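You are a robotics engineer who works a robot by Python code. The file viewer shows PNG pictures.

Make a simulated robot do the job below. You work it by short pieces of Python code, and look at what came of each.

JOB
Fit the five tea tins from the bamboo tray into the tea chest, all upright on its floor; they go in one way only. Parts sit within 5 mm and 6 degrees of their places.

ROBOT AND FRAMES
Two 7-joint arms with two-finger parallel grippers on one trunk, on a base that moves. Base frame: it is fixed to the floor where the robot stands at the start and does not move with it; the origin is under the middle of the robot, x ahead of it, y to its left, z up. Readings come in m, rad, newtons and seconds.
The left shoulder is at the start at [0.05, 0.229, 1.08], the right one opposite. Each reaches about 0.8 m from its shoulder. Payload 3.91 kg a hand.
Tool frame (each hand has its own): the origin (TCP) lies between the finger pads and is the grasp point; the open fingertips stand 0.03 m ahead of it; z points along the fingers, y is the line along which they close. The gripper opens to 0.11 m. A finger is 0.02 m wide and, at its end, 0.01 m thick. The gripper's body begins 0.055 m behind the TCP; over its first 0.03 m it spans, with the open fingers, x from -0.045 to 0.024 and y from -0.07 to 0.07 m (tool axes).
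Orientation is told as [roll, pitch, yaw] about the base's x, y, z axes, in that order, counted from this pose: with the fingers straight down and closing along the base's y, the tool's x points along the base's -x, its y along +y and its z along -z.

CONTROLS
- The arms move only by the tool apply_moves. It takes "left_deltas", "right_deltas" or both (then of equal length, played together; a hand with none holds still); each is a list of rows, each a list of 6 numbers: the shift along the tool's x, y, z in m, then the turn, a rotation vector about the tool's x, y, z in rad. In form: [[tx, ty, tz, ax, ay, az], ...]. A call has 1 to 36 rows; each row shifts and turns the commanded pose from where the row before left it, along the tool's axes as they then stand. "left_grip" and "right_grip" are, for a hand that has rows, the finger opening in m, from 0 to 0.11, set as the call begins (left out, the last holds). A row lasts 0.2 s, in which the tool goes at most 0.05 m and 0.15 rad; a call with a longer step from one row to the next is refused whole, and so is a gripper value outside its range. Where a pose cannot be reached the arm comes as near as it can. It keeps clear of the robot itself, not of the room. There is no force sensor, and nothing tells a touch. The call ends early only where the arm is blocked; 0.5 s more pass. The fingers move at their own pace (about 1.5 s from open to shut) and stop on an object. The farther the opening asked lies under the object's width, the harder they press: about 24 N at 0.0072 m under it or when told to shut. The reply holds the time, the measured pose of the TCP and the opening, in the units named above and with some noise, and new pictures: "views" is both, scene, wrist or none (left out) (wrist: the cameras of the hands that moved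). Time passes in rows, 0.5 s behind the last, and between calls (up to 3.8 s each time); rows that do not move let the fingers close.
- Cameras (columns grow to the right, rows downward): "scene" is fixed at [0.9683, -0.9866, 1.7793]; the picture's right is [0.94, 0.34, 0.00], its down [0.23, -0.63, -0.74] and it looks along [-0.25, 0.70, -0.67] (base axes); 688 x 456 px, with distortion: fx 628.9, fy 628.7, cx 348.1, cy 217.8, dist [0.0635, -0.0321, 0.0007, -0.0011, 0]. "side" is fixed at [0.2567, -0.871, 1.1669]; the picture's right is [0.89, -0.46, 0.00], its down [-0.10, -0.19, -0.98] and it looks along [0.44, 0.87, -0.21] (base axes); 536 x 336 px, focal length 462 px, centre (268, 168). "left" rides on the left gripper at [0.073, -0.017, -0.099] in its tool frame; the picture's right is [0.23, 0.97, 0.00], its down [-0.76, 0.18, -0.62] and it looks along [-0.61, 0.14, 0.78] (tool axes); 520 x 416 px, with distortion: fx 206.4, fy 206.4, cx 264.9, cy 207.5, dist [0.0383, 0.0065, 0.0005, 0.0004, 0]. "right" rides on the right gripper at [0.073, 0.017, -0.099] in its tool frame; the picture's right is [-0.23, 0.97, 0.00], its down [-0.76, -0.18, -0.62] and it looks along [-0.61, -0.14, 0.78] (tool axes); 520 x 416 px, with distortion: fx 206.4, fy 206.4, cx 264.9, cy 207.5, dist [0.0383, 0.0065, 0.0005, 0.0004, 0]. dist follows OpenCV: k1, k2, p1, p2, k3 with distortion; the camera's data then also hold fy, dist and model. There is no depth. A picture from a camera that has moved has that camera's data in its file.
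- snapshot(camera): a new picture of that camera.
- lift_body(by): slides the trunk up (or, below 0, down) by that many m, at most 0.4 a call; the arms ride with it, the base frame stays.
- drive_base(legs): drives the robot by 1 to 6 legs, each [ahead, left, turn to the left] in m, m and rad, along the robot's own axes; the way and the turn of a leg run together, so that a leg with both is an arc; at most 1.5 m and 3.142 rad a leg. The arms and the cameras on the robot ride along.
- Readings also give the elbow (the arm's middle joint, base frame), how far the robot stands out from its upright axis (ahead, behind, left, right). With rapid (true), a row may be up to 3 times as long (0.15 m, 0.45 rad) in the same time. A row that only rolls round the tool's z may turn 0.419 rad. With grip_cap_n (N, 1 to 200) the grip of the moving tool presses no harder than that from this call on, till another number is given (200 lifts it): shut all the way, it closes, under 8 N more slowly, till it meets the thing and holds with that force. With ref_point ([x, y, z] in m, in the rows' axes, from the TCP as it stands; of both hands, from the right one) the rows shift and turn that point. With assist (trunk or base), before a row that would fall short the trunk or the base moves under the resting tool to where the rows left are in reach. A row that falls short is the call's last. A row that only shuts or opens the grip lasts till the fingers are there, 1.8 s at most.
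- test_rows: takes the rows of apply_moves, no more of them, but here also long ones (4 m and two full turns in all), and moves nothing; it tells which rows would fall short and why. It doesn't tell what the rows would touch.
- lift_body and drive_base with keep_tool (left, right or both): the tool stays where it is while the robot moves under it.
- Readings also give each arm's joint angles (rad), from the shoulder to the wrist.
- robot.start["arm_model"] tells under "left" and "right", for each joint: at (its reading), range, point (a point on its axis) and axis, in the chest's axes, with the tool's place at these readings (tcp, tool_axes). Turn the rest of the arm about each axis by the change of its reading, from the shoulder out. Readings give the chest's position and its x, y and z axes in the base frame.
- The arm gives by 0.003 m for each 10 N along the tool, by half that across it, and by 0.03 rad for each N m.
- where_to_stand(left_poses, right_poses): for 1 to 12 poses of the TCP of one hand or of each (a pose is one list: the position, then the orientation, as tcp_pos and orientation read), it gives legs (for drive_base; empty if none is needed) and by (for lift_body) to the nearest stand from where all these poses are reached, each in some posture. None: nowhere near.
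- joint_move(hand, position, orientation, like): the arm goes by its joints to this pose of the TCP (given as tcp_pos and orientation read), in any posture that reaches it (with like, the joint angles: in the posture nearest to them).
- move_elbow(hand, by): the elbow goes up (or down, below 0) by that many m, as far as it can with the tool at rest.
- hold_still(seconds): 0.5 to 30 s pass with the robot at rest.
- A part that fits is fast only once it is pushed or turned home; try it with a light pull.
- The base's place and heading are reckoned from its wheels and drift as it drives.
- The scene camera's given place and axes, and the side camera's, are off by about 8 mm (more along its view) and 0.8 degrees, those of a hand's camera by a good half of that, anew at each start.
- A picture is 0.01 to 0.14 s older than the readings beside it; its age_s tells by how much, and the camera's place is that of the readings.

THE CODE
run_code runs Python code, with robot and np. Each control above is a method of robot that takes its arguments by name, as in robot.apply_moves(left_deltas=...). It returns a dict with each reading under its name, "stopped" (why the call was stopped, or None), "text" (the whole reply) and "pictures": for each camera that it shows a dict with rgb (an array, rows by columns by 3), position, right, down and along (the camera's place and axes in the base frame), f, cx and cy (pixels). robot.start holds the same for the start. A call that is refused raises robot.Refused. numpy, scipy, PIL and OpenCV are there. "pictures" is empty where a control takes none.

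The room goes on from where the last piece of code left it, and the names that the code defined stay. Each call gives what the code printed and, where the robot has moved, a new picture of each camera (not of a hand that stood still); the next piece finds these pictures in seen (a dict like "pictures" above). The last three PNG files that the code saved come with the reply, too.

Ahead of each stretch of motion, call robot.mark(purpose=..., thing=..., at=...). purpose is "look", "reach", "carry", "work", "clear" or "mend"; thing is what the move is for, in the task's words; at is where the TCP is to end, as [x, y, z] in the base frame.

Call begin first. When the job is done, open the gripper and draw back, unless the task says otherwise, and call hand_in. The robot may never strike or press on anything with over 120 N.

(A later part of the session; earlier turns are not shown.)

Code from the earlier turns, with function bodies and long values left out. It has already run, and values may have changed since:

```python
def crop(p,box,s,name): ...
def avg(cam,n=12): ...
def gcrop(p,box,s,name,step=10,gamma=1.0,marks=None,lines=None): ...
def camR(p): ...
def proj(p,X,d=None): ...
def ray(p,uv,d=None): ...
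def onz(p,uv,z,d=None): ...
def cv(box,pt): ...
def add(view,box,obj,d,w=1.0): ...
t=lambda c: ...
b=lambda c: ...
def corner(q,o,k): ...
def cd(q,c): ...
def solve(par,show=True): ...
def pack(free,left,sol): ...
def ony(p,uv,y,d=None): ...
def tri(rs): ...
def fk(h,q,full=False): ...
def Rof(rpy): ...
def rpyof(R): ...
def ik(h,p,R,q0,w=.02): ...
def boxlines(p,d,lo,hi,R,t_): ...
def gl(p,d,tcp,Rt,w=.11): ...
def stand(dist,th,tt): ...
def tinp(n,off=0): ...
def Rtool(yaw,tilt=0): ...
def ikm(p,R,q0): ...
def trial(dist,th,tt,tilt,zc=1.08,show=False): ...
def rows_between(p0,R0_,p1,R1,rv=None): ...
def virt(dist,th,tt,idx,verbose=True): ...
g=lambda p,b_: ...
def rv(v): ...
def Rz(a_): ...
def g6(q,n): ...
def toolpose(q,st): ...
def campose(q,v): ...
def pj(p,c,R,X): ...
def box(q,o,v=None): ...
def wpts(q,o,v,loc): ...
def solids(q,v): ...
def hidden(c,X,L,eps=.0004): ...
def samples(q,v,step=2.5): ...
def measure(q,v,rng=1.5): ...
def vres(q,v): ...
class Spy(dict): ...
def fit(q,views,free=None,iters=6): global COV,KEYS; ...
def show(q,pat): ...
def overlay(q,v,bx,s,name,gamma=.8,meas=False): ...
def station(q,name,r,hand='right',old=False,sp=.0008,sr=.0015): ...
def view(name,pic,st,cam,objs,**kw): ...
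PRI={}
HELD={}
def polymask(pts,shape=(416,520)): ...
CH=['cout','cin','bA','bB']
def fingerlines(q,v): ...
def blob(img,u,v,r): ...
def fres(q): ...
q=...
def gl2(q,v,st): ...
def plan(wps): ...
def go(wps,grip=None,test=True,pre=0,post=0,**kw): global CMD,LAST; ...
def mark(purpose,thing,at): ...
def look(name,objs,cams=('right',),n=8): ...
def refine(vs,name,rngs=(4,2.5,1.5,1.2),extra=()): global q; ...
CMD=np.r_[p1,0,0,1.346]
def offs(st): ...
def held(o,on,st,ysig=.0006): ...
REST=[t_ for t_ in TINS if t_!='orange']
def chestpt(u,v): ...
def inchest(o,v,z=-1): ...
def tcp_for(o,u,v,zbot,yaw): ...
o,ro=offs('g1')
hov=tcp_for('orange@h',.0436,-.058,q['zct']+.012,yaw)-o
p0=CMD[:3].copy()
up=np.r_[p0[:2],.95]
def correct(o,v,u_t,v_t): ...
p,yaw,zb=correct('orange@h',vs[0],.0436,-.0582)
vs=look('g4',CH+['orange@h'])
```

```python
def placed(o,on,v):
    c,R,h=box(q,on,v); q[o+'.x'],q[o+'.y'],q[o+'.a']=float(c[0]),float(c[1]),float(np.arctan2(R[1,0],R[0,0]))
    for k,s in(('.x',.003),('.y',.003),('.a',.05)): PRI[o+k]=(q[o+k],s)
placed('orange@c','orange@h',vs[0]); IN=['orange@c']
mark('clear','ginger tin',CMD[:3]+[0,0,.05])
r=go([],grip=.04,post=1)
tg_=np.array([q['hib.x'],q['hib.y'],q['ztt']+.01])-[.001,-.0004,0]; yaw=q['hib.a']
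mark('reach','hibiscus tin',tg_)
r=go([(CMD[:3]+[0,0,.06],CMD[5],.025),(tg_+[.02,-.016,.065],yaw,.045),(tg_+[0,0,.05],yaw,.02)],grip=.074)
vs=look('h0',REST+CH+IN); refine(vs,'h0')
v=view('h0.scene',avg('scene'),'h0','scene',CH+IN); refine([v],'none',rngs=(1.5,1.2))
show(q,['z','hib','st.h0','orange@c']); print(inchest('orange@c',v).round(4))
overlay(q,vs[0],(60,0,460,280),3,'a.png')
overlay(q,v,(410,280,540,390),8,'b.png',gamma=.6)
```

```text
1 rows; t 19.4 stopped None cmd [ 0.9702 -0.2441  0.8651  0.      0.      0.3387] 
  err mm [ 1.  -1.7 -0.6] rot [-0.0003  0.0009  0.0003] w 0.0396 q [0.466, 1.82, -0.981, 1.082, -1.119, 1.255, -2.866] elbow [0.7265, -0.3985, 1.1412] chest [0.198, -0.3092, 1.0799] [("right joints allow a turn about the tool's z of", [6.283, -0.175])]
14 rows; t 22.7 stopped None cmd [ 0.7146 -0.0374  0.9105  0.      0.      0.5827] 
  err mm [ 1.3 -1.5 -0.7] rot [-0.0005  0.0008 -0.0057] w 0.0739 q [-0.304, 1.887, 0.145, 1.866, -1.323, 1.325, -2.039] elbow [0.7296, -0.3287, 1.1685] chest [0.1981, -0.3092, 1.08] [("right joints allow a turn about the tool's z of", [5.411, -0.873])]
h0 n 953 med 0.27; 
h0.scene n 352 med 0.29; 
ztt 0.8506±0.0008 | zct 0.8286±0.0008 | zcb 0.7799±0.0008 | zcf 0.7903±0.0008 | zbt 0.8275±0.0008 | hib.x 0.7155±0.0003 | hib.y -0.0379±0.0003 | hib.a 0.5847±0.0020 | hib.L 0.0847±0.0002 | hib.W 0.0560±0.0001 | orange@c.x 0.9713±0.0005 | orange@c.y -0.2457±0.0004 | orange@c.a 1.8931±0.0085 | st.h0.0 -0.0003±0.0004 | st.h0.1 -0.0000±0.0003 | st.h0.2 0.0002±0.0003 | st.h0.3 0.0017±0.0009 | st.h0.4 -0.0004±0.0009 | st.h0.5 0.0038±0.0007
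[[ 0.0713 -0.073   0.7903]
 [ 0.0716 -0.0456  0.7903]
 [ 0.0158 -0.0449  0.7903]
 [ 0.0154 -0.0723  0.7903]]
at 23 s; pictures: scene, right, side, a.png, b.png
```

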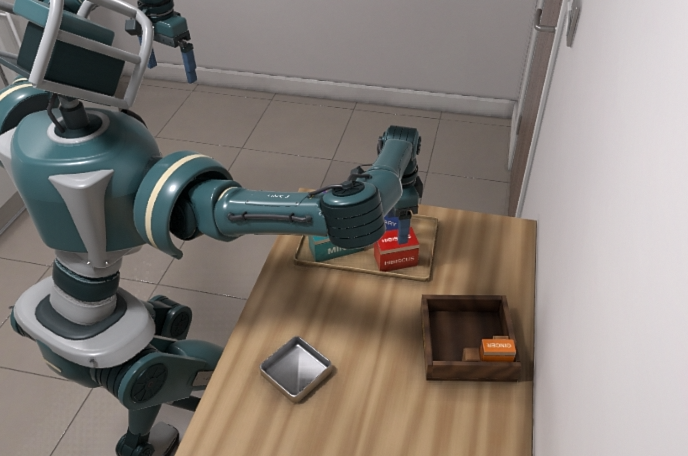

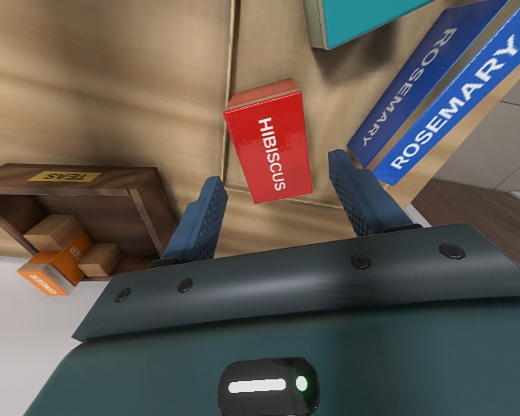

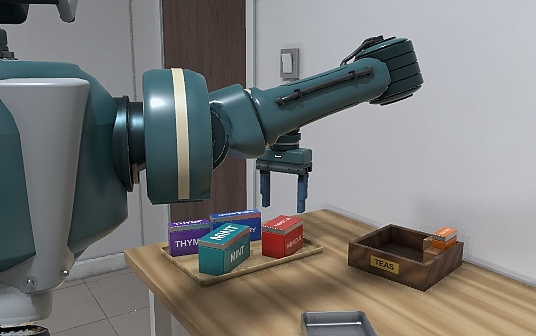

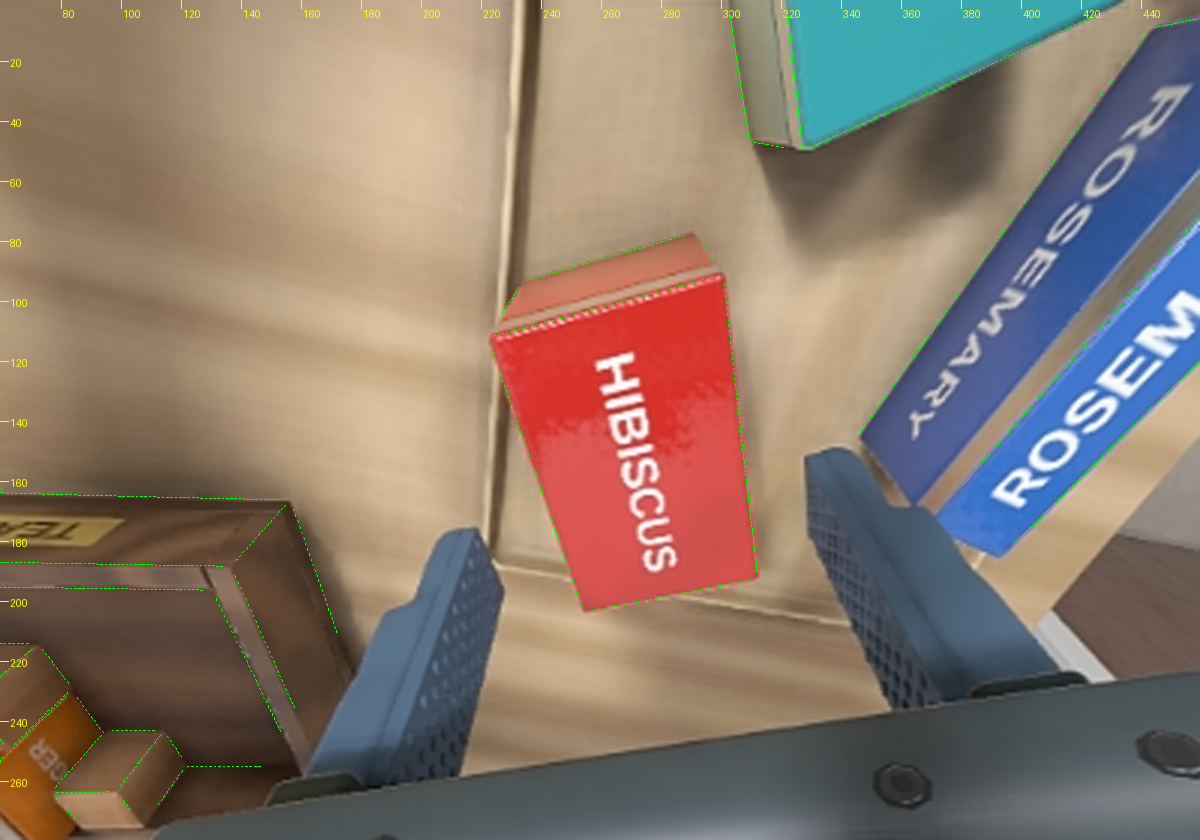

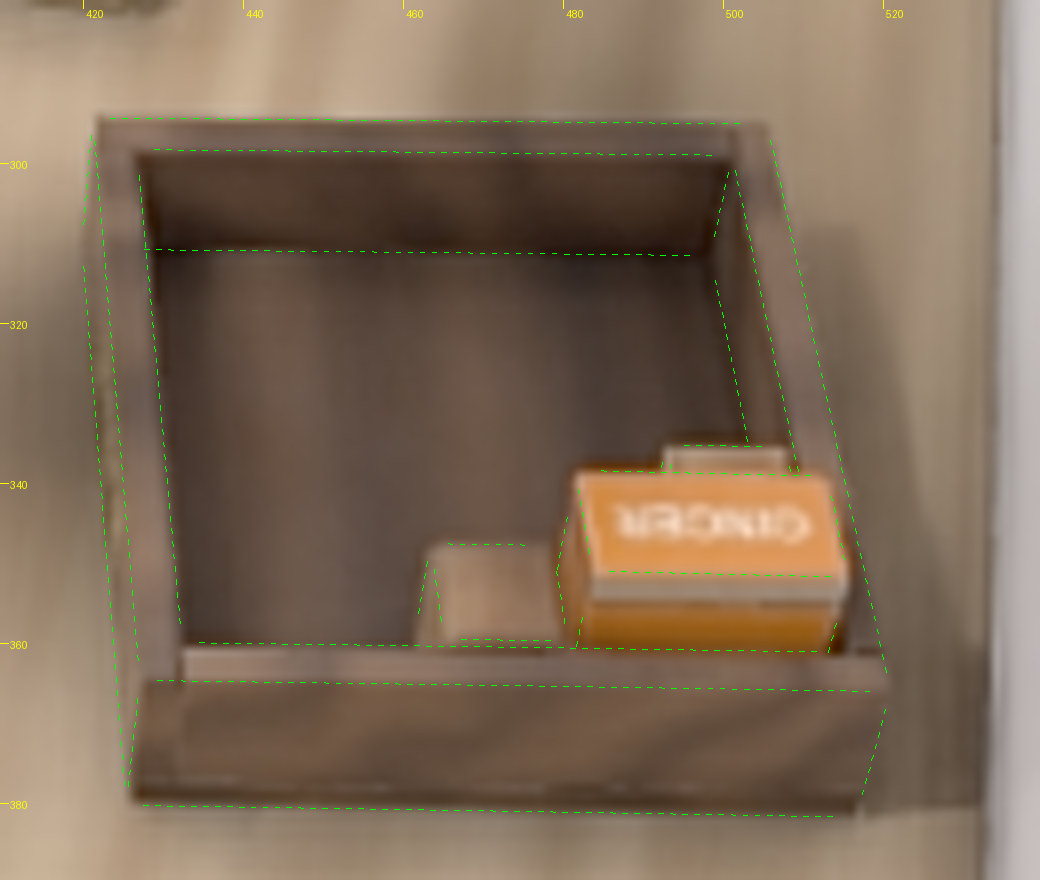

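```python
o,ro=offs('h0'); print(o,ro)
tg_=np.array([q['hib.x'],q['hib.y'],q['ztt']+.0105])-o; yaw=q['hib.a']-ro[2]
r=go([(tg_,yaw,.018)])
r=go([],grip=0.,post=1)
REST.remove('hib')
vs=look('h1',REST+CH+IN+['hib@h']); held('hib@h','hib','h1'); refine(vs,'h1',extra=['hib@h'])
show(q,['hib','st.h1'])
overlay(q,vs[0],(140,60,400,270),4,'a.png')
```

```text
[ 0.00067423 -0.00114519 -0.00045504] [-0.00077805  0.00250613 -0.00123433]
5 rows; t 24.0 stopped None cmd [ 0.7148 -0.0367  0.8615  0.      0.      0.5859] 
  err mm [ 0.6 -2.6 -1.7] rot [-0.0033  0.005   0.0021] w 0.0739 q [-0.456, 1.881, 0.15, 1.866, -1.379, 1.19, -2.033] elbow [0.7333, -0.316, 1.1629] chest [0.1981, -0.3092, 1.08] [("right joints allow a turn about the tool's z of", [5.585, -0.873])]
1 rows; t 25.2 stopped None cmd [ 0.7148 -0.0367  0.8615  0.      0.      0.5859] 
  err mm [ 0.7 -2.4 -1.4] rot [-0.0022  0.0033  0.0021] w 0.0561 q [-0.456, 1.881, 0.15, 1.866, -1.379, 1.19, -2.033] elbow [0.7313, -0.3197, 1.16] chest [0.198, -0.3092, 1.08] [("right joints allow a turn about the tool's z of", [5.585, -0.873])]
in hand [-0.0007  0.0007  0.0101] [-0.0004 -0.0051  0.0031]
h1 n 855 med 0.24; 
hib.x 0.7155±0.0003 | hib.y -0.0379±0.0003 | hib.a 0.5846±0.0020 | hib.L 0.0847±0.0001 | hib.W 0.0559±0.0001 | st.h1.0 -0.0000±0.0003 | st.h1.1 -0.0001±0.0003 | st.h1.2 0.0002±0.0003 | st.h1.3 0.0023±0.0009 | st.h1.4 -0.0013±0.0010 | st.h1.5 0.0011±0.0007 | hib@h.0 -0.0008±0.0003 | hib@h.1 0.0002±0.0001 | hib@h.2 0.0104±0.0007 | hib@h.3 0.0025±0.0027 | hib@h.4 0.0010±0.0017 | hib@h.5 0.0012±0.0021
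at 25 s; pictures: scene, right, side, a.png
```

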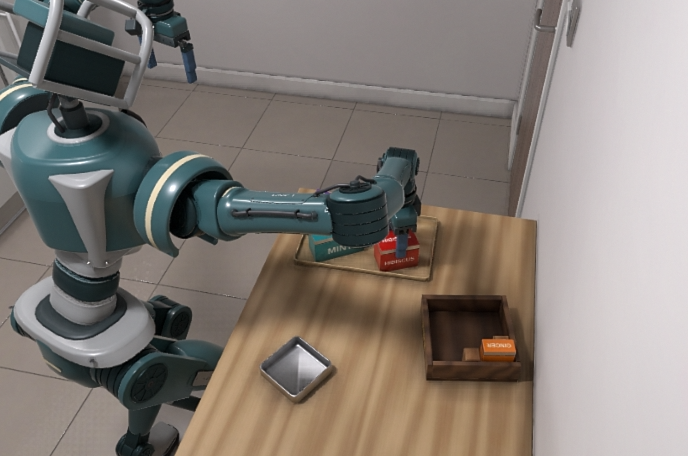

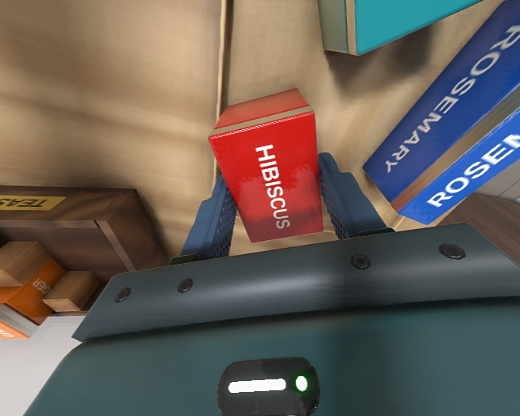

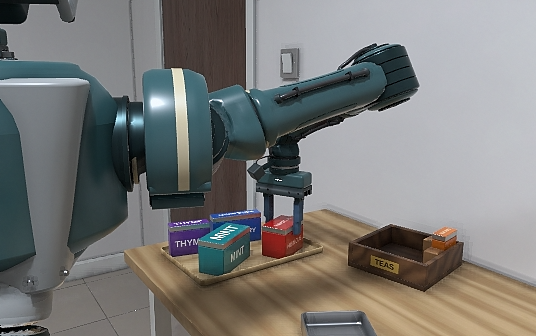

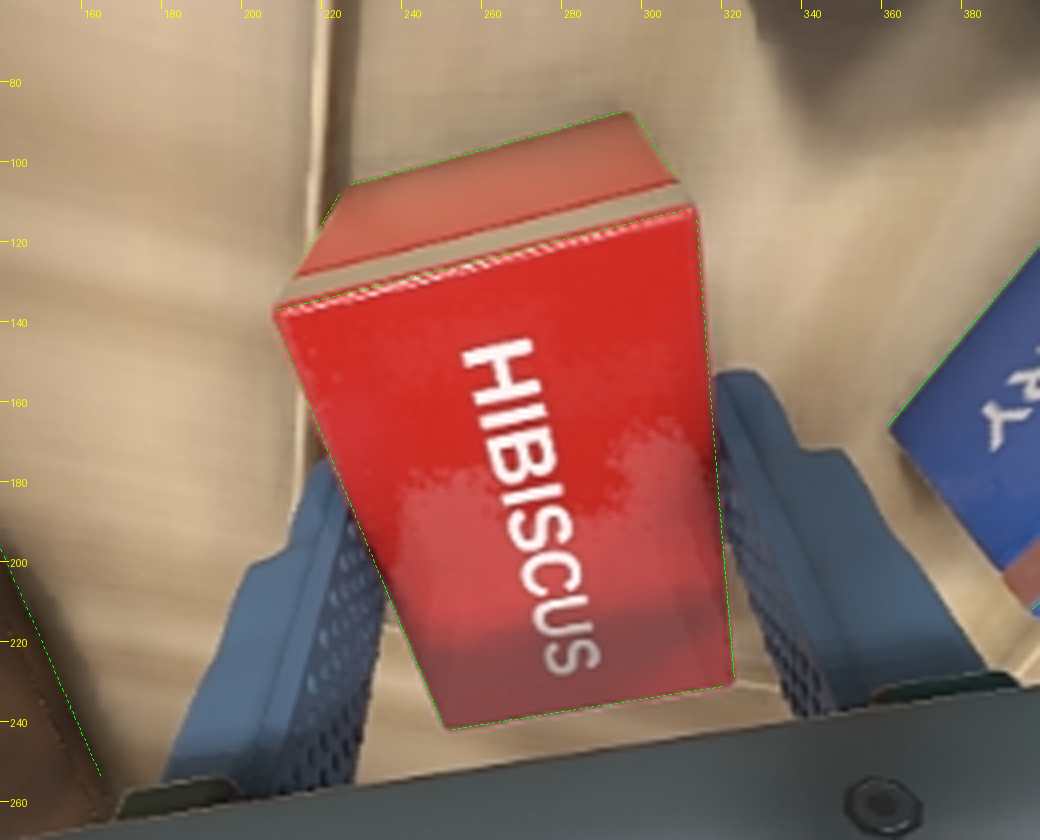

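```python
o=np.array([.001,-.001,-.0005]); yaw=q['cout.a']-np.pi/2
hov=tcp_for('hib@h',.0148,.003,q['zct']+.012,yaw)-o; print(hov)
mark('carry','hibiscus tin',tcp_for('hib@h',.015,-.0005,q['zcf'],yaw))
Vv=np.r_[Rz(q['cout.a'])[:2,1],0]
r=go([(np.r_[CMD[:2],.93],CMD[5],.03),(np.r_[hov[:2],.94]+.008*Vv,yaw,.04),(hov,yaw,.012)])
vs=look('h2',REST+CH+IN+['hib@h'],cams=('right','scene','side'))
for v in vs[1:]: v['skip']=REST
refine(vs,'h2',extra=['hib@h'])
show(q,['z','H','hib@','st.h2','cout','cin','b','right'])
print(inchest('hib@h',vs[0]).round(4)); print(inchest('orange@c',vs[0]).round(4))
overlay(q,vs[0],(100,0,460,270),4,'a.png',gamma=.6)
overlay(q,vs[1],(410,270,560,390),7,'b.png',gamma=.6)
```

```text
[ 0.92234808 -0.19492019  0.91784887]
20 rows; t 29.5 stopped None cmd [ 0.9223 -0.1949  0.9178  0.      0.     -1.2359] 
  err mm [ 1.  -1.3  0.8] rot [-0.0013  0.0006  0.0039] w 0.0561 q [0.312, 1.963, -0.766, 1.326, -1.086, 1.281, -1.089] elbow [0.7117, -0.3973, 1.1868] chest [0.1982, -0.3092, 1.08] [("right joints allow a turn about the tool's z of", [5.061, -1.92])]
h2 n 569 med 0.24; h2.scene n 308 med 0.3; h2.side n 310 med 0.32; 
ztt 0.8506±0.0007 | zct 0.8287±0.0007 | zcb 0.7800±0.0007 | zcf 0.7903±0.0007 | zbt 0.8276±0.0007 | cout.x 0.9108±0.0004 | cout.y -0.2044±0.0003 | cout.a 0.3344±0.0011 | cout.L 0.1664±0.0002 | cout.W 0.1660±0.0002 | cin.L 0.1462±0.0002 | cin.W 0.1458±0.0002 | bA.L 0.0274±0.0002 | bA.W 0.0284±0.0001 | bB.L 0.0278±0.0001 | bB.W 0.0261±0.0001 | right.0 -0.0052±0.0002 | right.1 0.0005±0.0004 | right.2 0.0009±0.0006 | right.3 0.0010±0.0007 | right.4 0.0068±0.0008 | right.5 0.0007±0.0009 | H 0.0664±0.0001 | bA.u 0.0580±0.0001 | bA.v -0.0293±0.0001 | bB.u 0.0001±0.0001 | bB.v -0.0570±0.0001 | hib@h.0 -0.0005±0.0003 | hib@h.1 0.0001±0.0001 | hib@h.2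 0.0102±0.0006 | hib@h.3 0.0008±0.0020 | hib@h.4 -0.0034±0.0013 | hib@h.5 0.0001±0.0017 | st.h2.0 -0.0002±0.0004 | st.h2.1 0.0004±0.0004 | st.h2.2 -0.0005±0.0003 | st.h2.3 0.0010±0.0013 | st.h2.4 -0.0006±0.0012 | st.h2.5 0.0013±0.0009
[[-0.0139  0.0465  0.8412]
 [-0.0134 -0.0382  0.8414]
 [ 0.0424 -0.0378  0.8413]
 [ 0.0419  0.0468  0.8411]]
[[ 0.0716 -0.0727  0.7903]
 [ 0.0716 -0.0453  0.7903]
 [ 0.0157 -0.0452  0.7903]
 [ 0.0157 -0.0726  0.7903]]
at 30 s; pictures: scene, right, side, a.png, b.png
```

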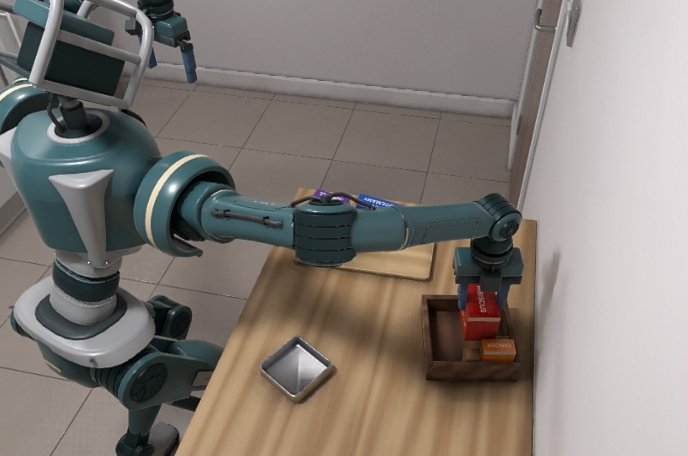

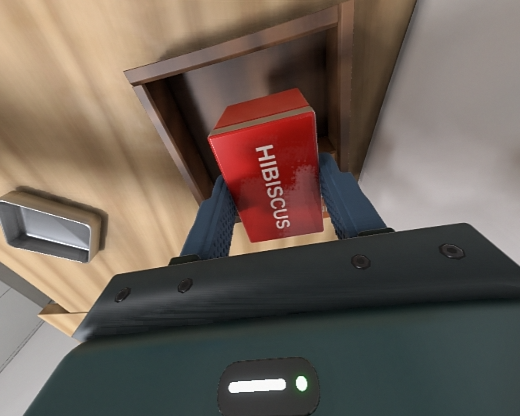

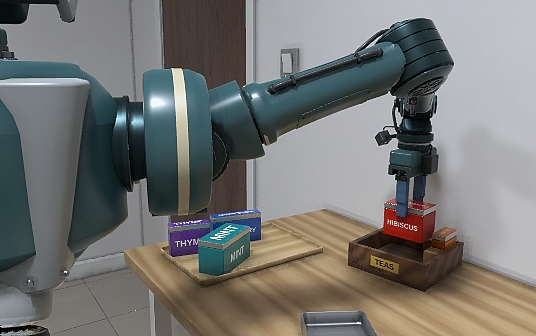

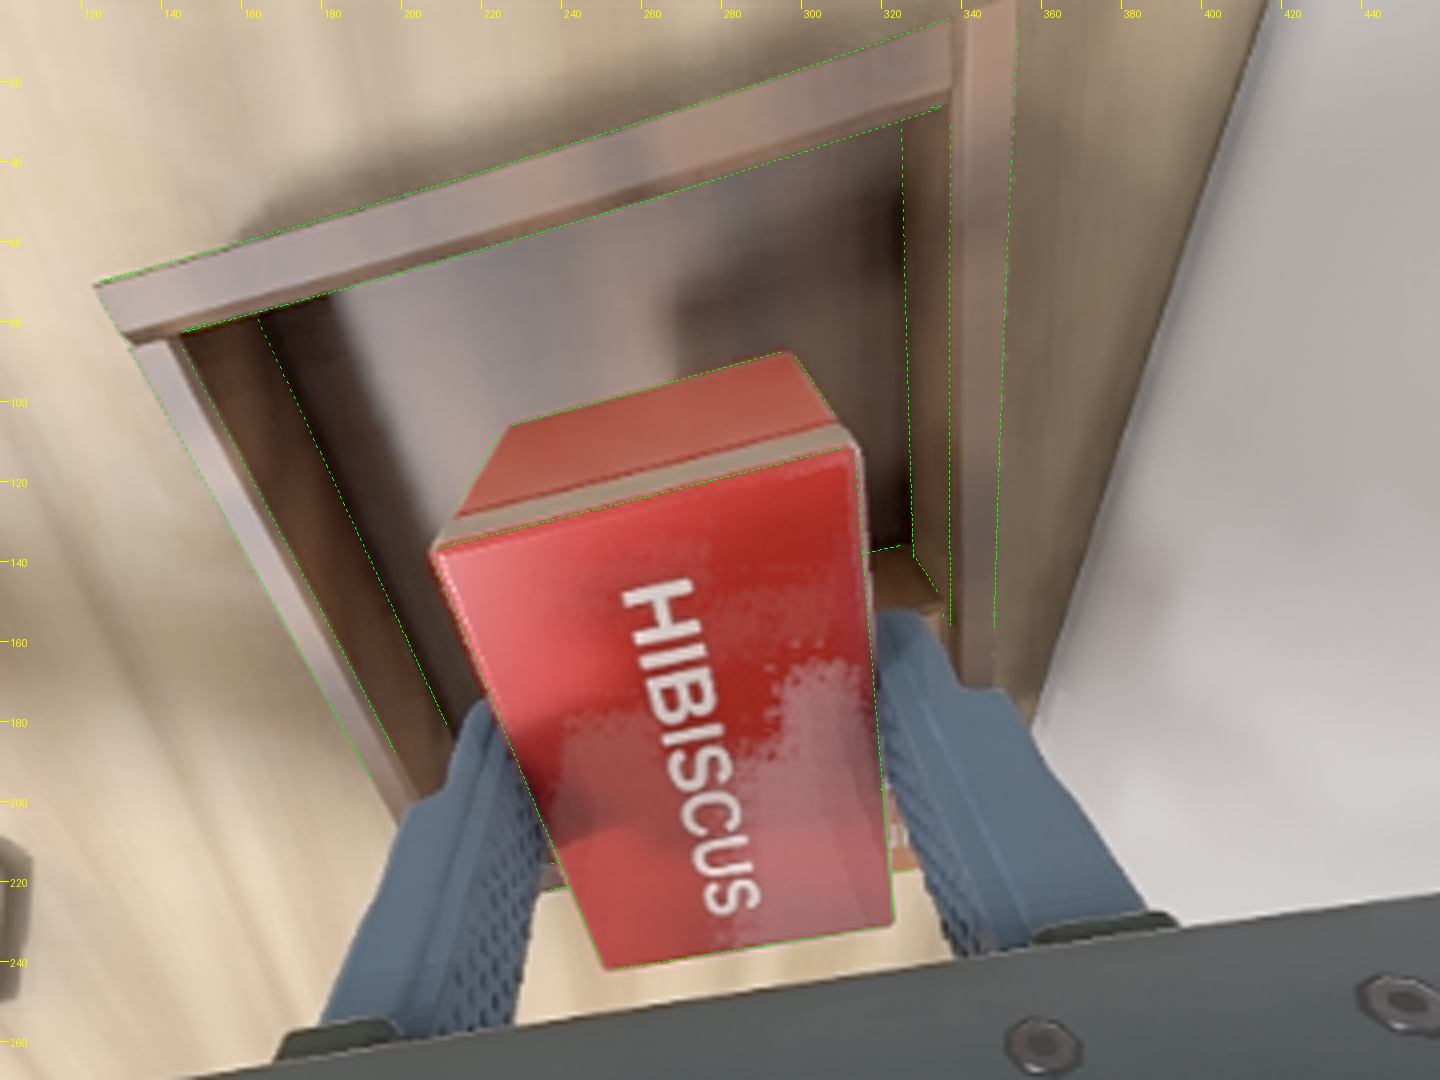

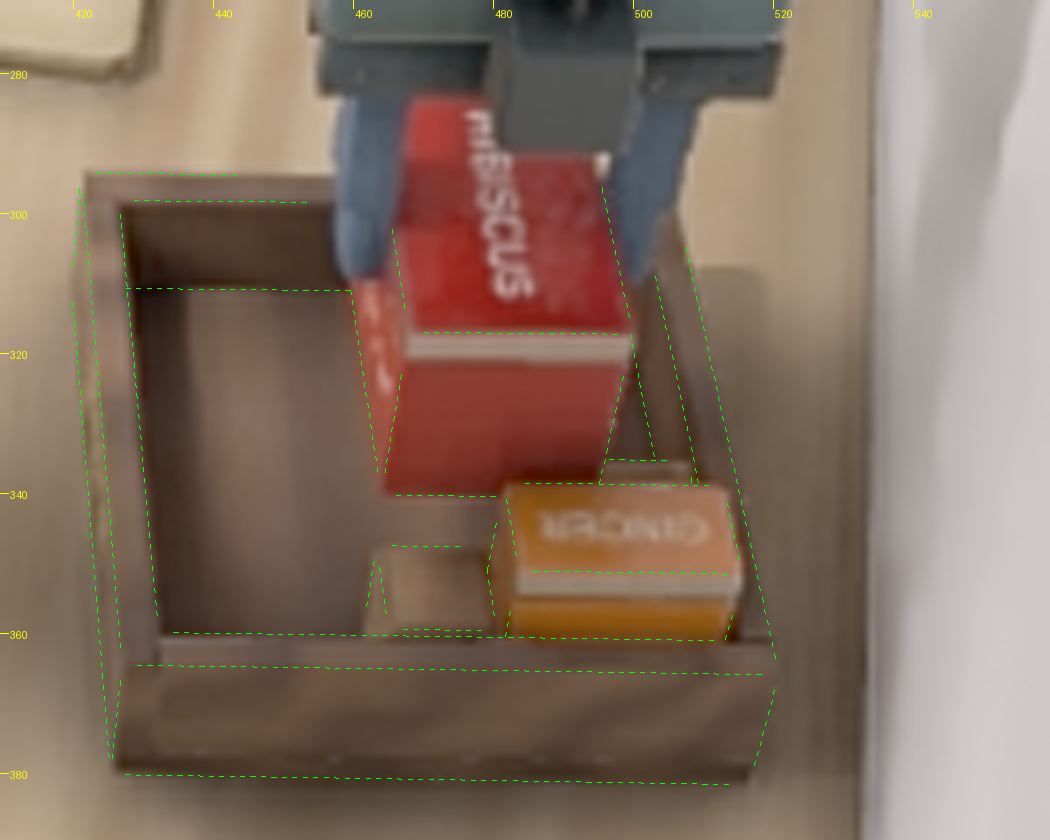

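```python
p,yaw,zb=correct('hib@h',vs[0],.0143,.002)
p2,_,_=correct('hib@h',vs[0],.0149,-.0005)
r=go([(p+[0,0,q['zct']-.008-zb],yaw,.008),(p2+[0,0,q['zcf']+.008-zb],yaw,.009),(p2+[0,0,q['zcf']-.0005-zb],yaw,.009)])
vs=look('h3',CH+IN+['hib@h'],cams=('right','scene')); refine(vs,'h3')
show(q,['hib@','st.h3']); print(inchest('hib@h',vs[0]).round(4))
overlay(q,vs[0],(100,0,460,270),3,'a.png',gamma=.6)
```

```text
foot [0.0143 0.0043 0.8412] ang 0.0063 shift mm [ 0.8 -2.2  0. ]
foot [0.0143 0.0043 0.8412] ang 0.0063 shift mm [ 2.2 -4.3  0. ]
9 rows; t 31.7 stopped None cmd [ 0.9245 -0.1993  0.8664  0.      0.     -1.2422] 
  err mm [ 1.6 -2.9  1.3] rot [0.0003 0.0022 0.0022] w 0.0561 q [0.305, 1.895, -0.85, 1.316, -1.1, 1.175, -1.093] elbow [0.7199, -0.3912, 1.1656] chest [0.198, -0.3091, 1.08] [("right joints allow a turn about the tool's z of", [5.061, -1.92])]
h3 n 772 med 0.3; h3.scene n 259 med 0.34; 
hib@h.0 -0.0004±0.0003 | hib@h.1 0.0001±0.0001 | hib@h.2 0.0100±0.0006 | hib@h.3 -0.0002±0.0018 | hib@h.4 -0.0056±0.0011 | hib@h.5 -0.0001±0.0015 | st.h3.0 -0.0003±0.0003 | st.h3.1 0.0006±0.0004 | st.h3.2 -0.0002±0.0003 | st.h3.3 0.0012±0.0011 | st.h3.4 0.0004±0.0012 | st.h3.5 0.0003±0.0007
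[[-0.0123  0.0411  0.7907]
 [-0.0125 -0.0436  0.7908]
 [ 0.0432 -0.0437  0.7907]
 [ 0.0435  0.041   0.7906]]
at 32 s; pictures: scene, right, side, a.png
```

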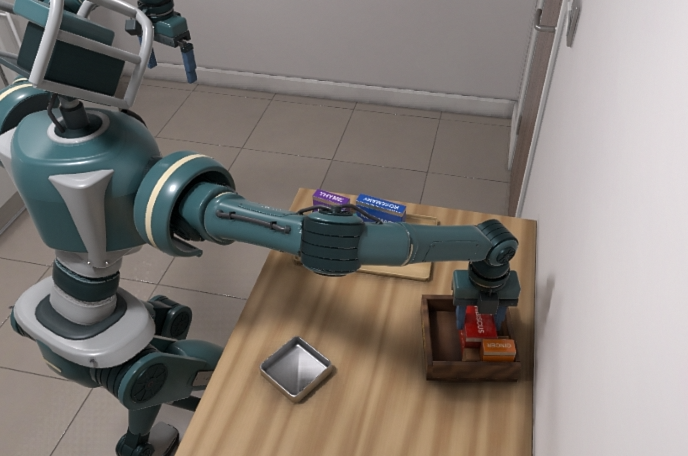

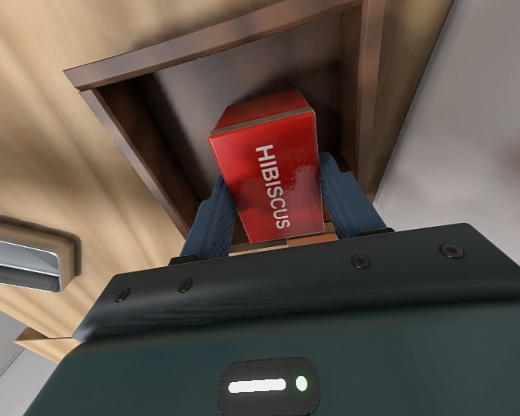

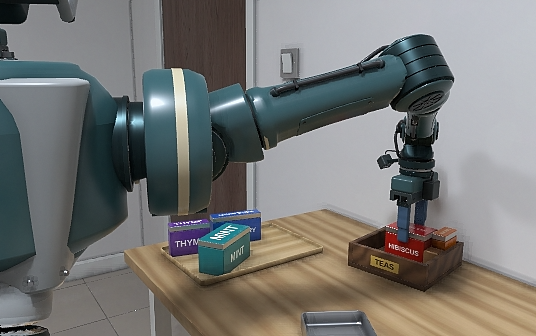

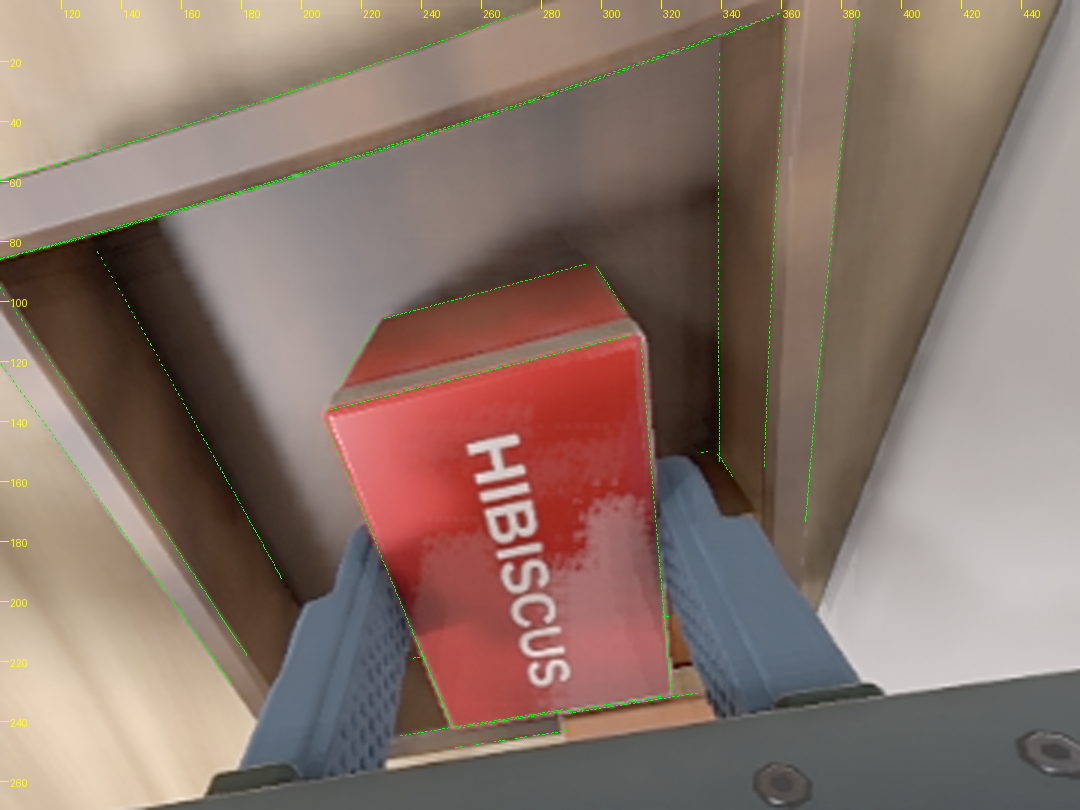

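```python
placed('hib@c','hib@h',vs[0]); IN.append('hib@c')
mark('clear','hibiscus tin',CMD[:3]+[0,0,.05])
r=go([],grip=.067,post=1)
def gp(n,off): return np.array([q[n+'.x']+off*np.cos(q[n+'.a']),q[n+'.y']+off*np.sin(q[n+'.a']),q['ztt']+.0105])
tg_=gp('rose',-.014)-[.001,-.001,0]; yaw=q['rose.a']
mark('reach','rosemary tin',tg_)
r=go([(CMD[:3]+[0,0,.06],CMD[5],.025),(tg_+[.02,-.016,.065],yaw,.045),(tg_+[0,0,.05],yaw,.02)])
vs=look('r0_',REST+CH+IN); refine(vs,'r0_')
v=view('r0_.scene',avg('scene'),'r0_','scene',CH+IN); v2=view('r0_.side',avg('side'),'r0_','side',CH+IN); refine([v,v2],'none',rngs=(1.5,1.2))
show(q,['rose','st.r0_','hib@c']); print(inchest('hib@c',v).round(4))
overlay(q,vs[0],(60,0,460,280),3,'a.png')
overlay(q,v,(410,280,540,390),8,'b.png',gamma=.6)
```

```text
1 rows; t 32.3 stopped None cmd [ 0.9245 -0.1993  0.8664  0.      0.     -1.2422] 
  err mm [ 1.  -2.3  0.3] rot [0.0003 0.0022 0.0022] w 0.0672 q [0.305, 1.897, -0.852, 1.316, -1.1, 1.173, -1.094] elbow [0.7199, -0.3912, 1.1656] chest [0.198, -0.3092, 1.08] [("right joints allow a turn about the tool's z of", [5.061, -1.92])]
16 rows; t 36.0 stopped None cmd [ 0.6323  0.0641  0.9111  0.      0.     -0.0646] 
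  err mm [ 0.3 -3.7  0.4] rot [-0.0013 -0.0039 -0.0004] w 0.0672 q [-0.75, 2.299, 0.478, 1.74, -1.089, 1.127, -1.239] elbow [0.6893, -0.2056, 1.2235] chest [0.1986, -0.3097, 1.0798] [("right joints allow a turn about the tool's z of", [4.363, -1.745])]
r0_ n 587 med 0.27; 
r0_.scene n 418 med 0.29; r0_.side n 273 med 0.28; 
rose.x 0.6473±0.0003 | rose.y 0.0619±0.0003 | rose.a -0.0655±0.0013 | rose.L 0.1133±0.0002 | rose.W 0.0269±0.0001 | hib@c.x 0.9260±0.0004 | hib@c.y -0.2003±0.0004 | hib@c.a -1.2461±0.0045 | st.r0_.0 -0.0004±0.0004 | st.r0_.1 0.0008±0.0003 | st.r0_.2 -0.0004±0.0003 | st.r0_.3 0.0024±0.0010 | st.r0_.4 -0.0005±0.0011 | st.r0_.5 0.0003±0.0008
[[-0.0117  0.0417  0.7903]
 [-0.0125 -0.043   0.7903]
 [ 0.0433 -0.0435  0.7903]
 [ 0.0441  0.0412  0.7903]]
at 36 s; pictures: scene, right, side, a.png, b.png
```

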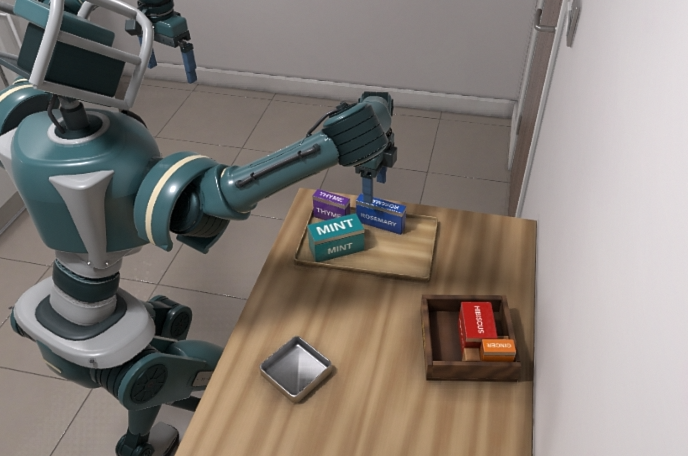

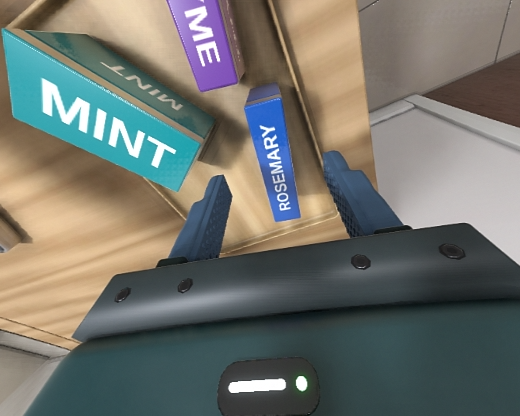

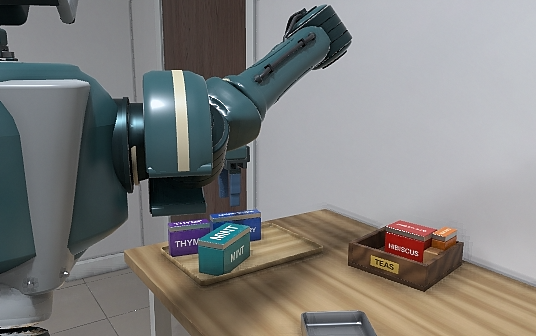

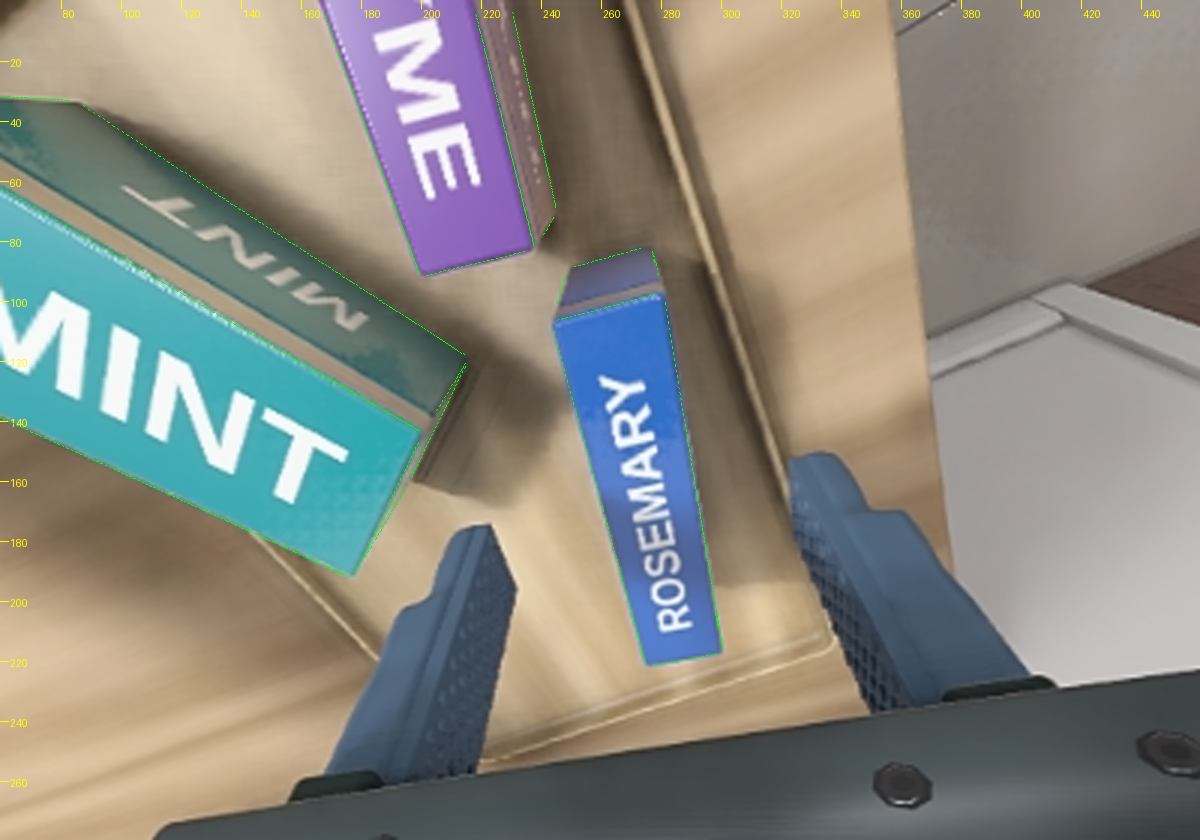

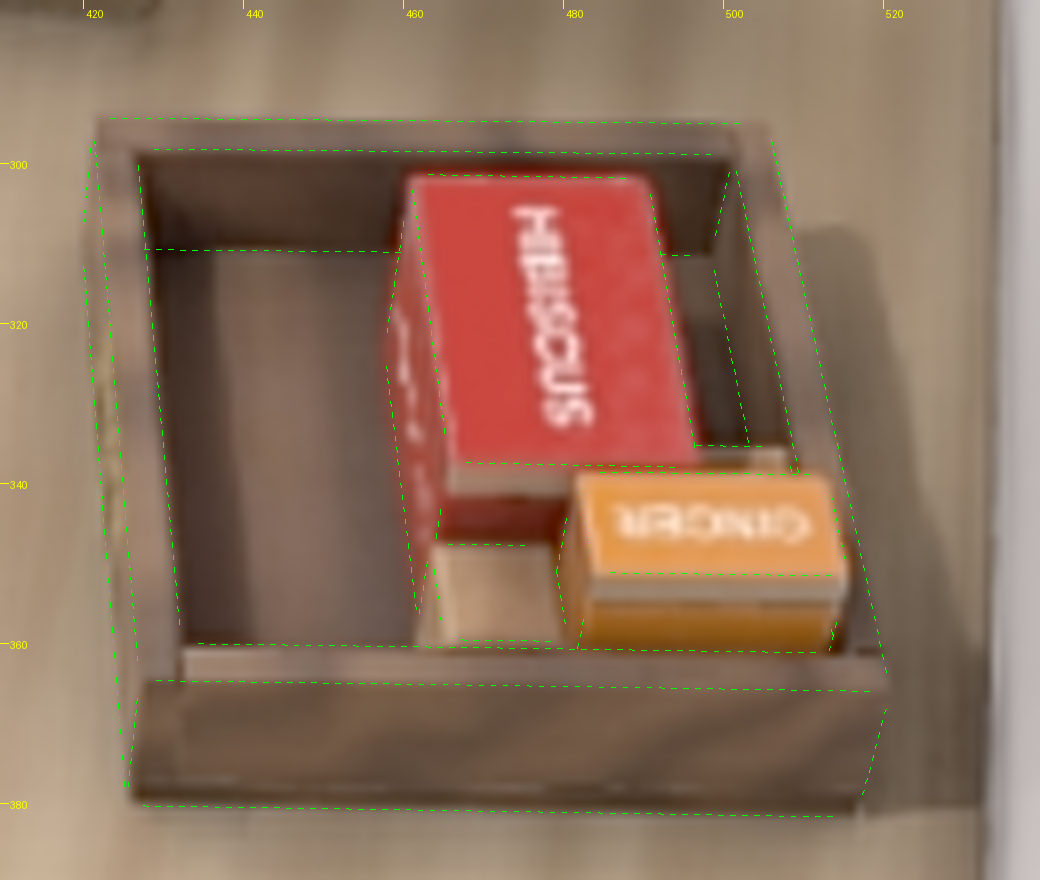

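```python
o,ro=offs('r0_'); print(o,ro)
r=go([(gp('rose',-.014)-o,q['rose.a']-ro[2],.018)],grip=.042)
r=go([],grip=0.,post=1)
REST.remove('rose')
vs=look('r1_',REST+['rose@h']); held('rose@h','rose','r1_'); refine(vs,'r1_',extra=['rose@h'])
show(q,['rose','st.r1_'])
overlay(q,vs[0],(140,60,400,270),4,'a.png')
```

```text
[-0.00058373 -0.00236486  0.00021264] [ 0.00121503 -0.00313217  0.00143469]
5 rows; t 37.4 stopped None cmd [ 0.6339  0.0652  0.861   0.      0.     -0.0669] 
  err mm [-1.2 -0.5  1.7] rot [-0.0013 -0.0039  0.0019] w 0.042 q [-0.867, 2.316, 0.461, 1.728, -1.134, 1.007, -1.222] elbow [0.6903, -0.1902, 1.2032] chest [0.1987, -0.3097, 1.0798] [("right joints allow a turn about the tool's z of", [4.363, -1.745])]
1 rows; t 38.2 stopped None cmd [ 0.6339  0.0652  0.861   0.      0.     -0.0669] 
  err mm [-1.2 -0.7  1.3] rot [-0.0002 -0.003  -0.0021] w 0.0268 q [-0.867, 2.318, 0.459, 1.728, -1.134, 1.005, -1.213] elbow [0.6903, -0.1902, 1.2032] chest [0.1986, -0.3097, 1.0798] [("right joints allow a turn about the tool's z of", [4.363, -1.745])]
in hand [-0.0147 -0.0015  0.0109] [ 0.0003  0.002  -0.0032]
r1_ n 731 med 0.2; 
rose.x 0.6473±0.0003 | rose.y 0.0619±0.0003 | rose.a -0.0654±0.0013 | rose.L 0.1133±0.0001 | rose.W 0.0269±0.0001 | st.r1_.0 -0.0001±0.0003 | st.r1_.1 -0.0003±0.0003 | st.r1_.2 -0.0001±0.0003 | st.r1_.3 0.0030±0.0010 | st.r1_.4 0.0002±0.0011 | st.r1_.5 -0.0011±0.0009 | rose@h.0 -0.0143±0.0003 | rose@h.1 0.0002±0.0001 | rose@h.2 0.0104±0.0007 | rose@h.3 -0.0082±0.0021 | rose@h.4 0.0043±0.0022 | rose@h.5 0.0040±0.0015
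at 38 s; pictures: scene, right, side, a.png
```

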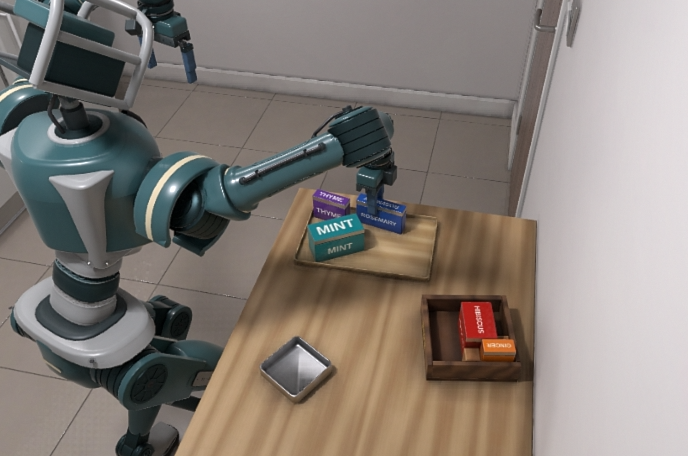

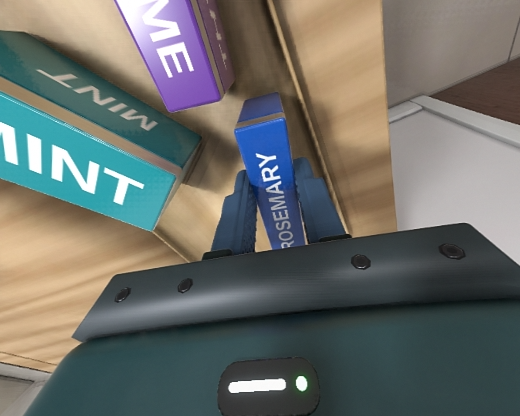

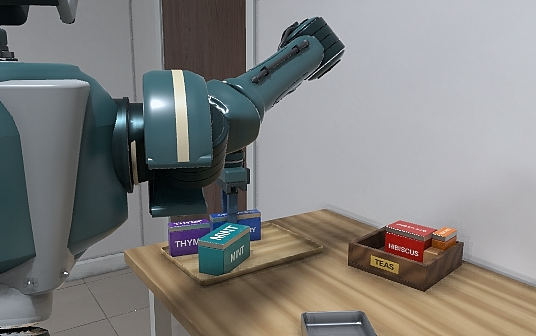

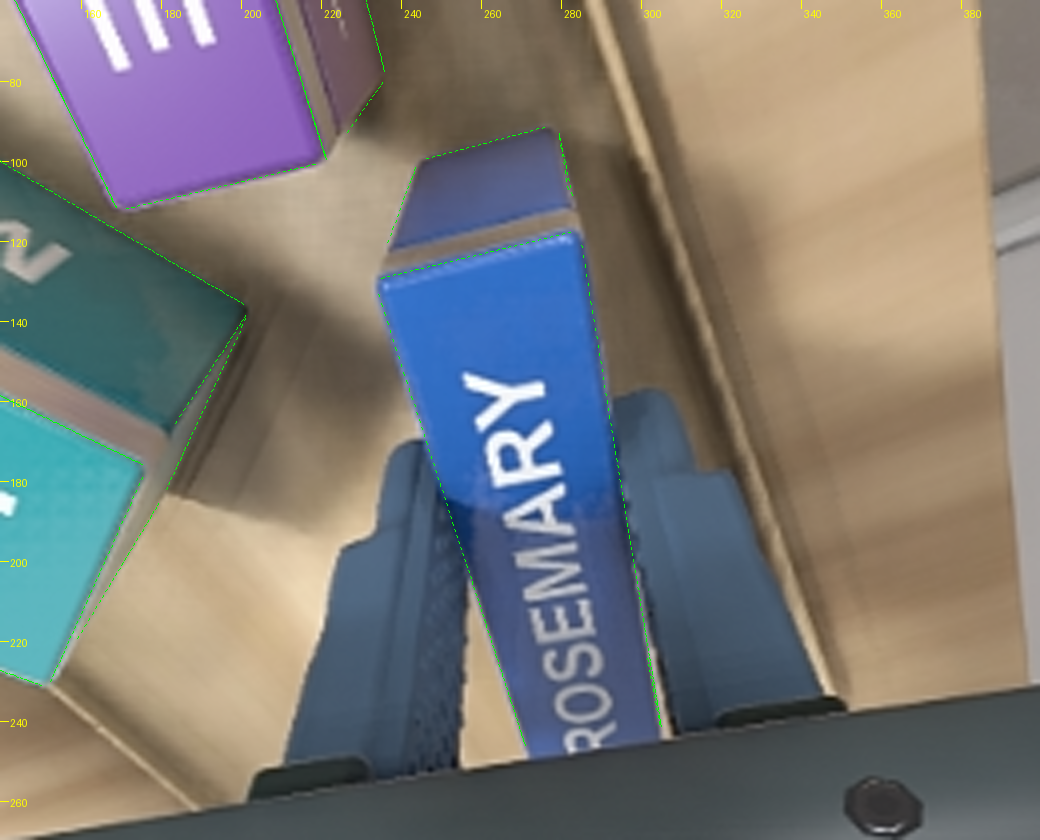

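```python
o=np.array([.001,-.001,0]); yaw=q['cout.a']
hov=tcp_for('rose@h',-.0142,.0605,q['zct']+.012,yaw)-o; print(hov)
mark('carry','rosemary tin',tcp_for('rose@h',-.015,.0582,q['zcf'],yaw))
r=go([(np.r_[CMD[:2],.948],CMD[5],.03),(np.r_[hov[:2],.945]+.01*Vv,yaw,.04),(hov,yaw,.012)])
def reheld(o2,o1,sp=.001,sr=.02):
    HELD[o2]=HELD[o1]
    for i in range(6): q[f'{o2}.{i}']=q[f'{o1}.{i}']; PRI[f'{o2}.{i}']=[(q[f'{o1}.0'],sp),(0,.0006),(q[f'{o1}.2'],sp),(0,.004),(q[f'{o1}.4'],sr),(0,.004)][i]
reheld('rose@h2','rose@h')
vs=look('r2_',REST+CH+IN+['rose@h2'],cams=('right','scene','side'))
for v in vs[1:]: v['skip']=REST
refine(vs,'r2_',extra=['rose@h2'])
show(q,['rose@','st.r2_','cout','cin'])
print(inchest('rose@h2',vs[0]).round(4)); print(inchest('hib@c',vs[0]).round(4))
overlay(q,vs[0],(100,0,460,270),4,'a.png',gamma=.6)
overlay(q,vs[1],(400,260,550,390),7,'b.png',gamma=.6)
overlay(q,vs[2],(340,170,480,298),7,'c.png',gamma=.6)
```

```text
[ 0.86312935 -0.15592265  0.91739854]
16 rows; t 41.8 stopped None cmd [ 0.8631 -0.1559  0.9174  0.      0.      0.3342] 
  err mm [ 1.2 -2.6  0.8] rot [ 0.0025 -0.0012 -0.0032] w 0.0269 q [-0.543, 1.286, 0.911, 1.578, -1.827, 1.908, -2.358] elbow [0.7163, -0.4063, 1.0142] chest [0.1981, -0.3095, 1.0801] [("right joints allow a turn about the tool's z of", [5.411, -0.524])]
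r2_ n 556 med 0.32; r2_.scene n 403 med 0.36; r2_.side n 275 med 0.32; 
cout.x 0.9108±0.0003 | cout.y -0.2045±0.0003 | cout.a 0.3346±0.0010 | cout.L 0.1663±0.0002 | cout.W 0.1660±0.0002 | cin.L 0.1461±0.0002 | cin.W 0.1460±0.0002 | rose@h.0 -0.0143±0.0003 | rose@h.1 0.0002±0.0001 | rose@h.2 0.0104±0.0007 | rose@h.3 -0.0082±0.0021 | rose@h.4 0.0047±0.0022 | rose@h.5 0.0037±0.0014 | rose@h2.0 -0.0147±0.0002 | rose@h2.1 0.0004±0.0001 | rose@h2.2 0.0107±0.0005 | rose@h2.3 0.0006±0.0021 | rose@h2.4 0.0102±0.0017 | rose@h2.5 0.0031±0.0016 | st.r2_.0 -0.0001±0.0003 | st.r2_.1 0.0003±0.0003 | st.r2_.2 -0.0003±0.0003 | st.r2_.3 -0.0012±0.0012 | st.r2_.4 0.0009±0.0010 | st.r2_.5 0.0017±0.0009
[[-0.0721  0.0466  0.8409]
 [ 0.0413  0.0462  0.8397]
 [ 0.0414  0.0731  0.8397]
 [-0.072   0.0736  0.8409]]
[[-0.0117  0.0416  0.7903]
 [-0.0128 -0.0432  0.7903]
 [ 0.0431 -0.0439  0.7903]
 [ 0.0442  0.0408  0.7903]]
at 42 s; pictures: scene, right, side, a.png, b.png, c.png
```

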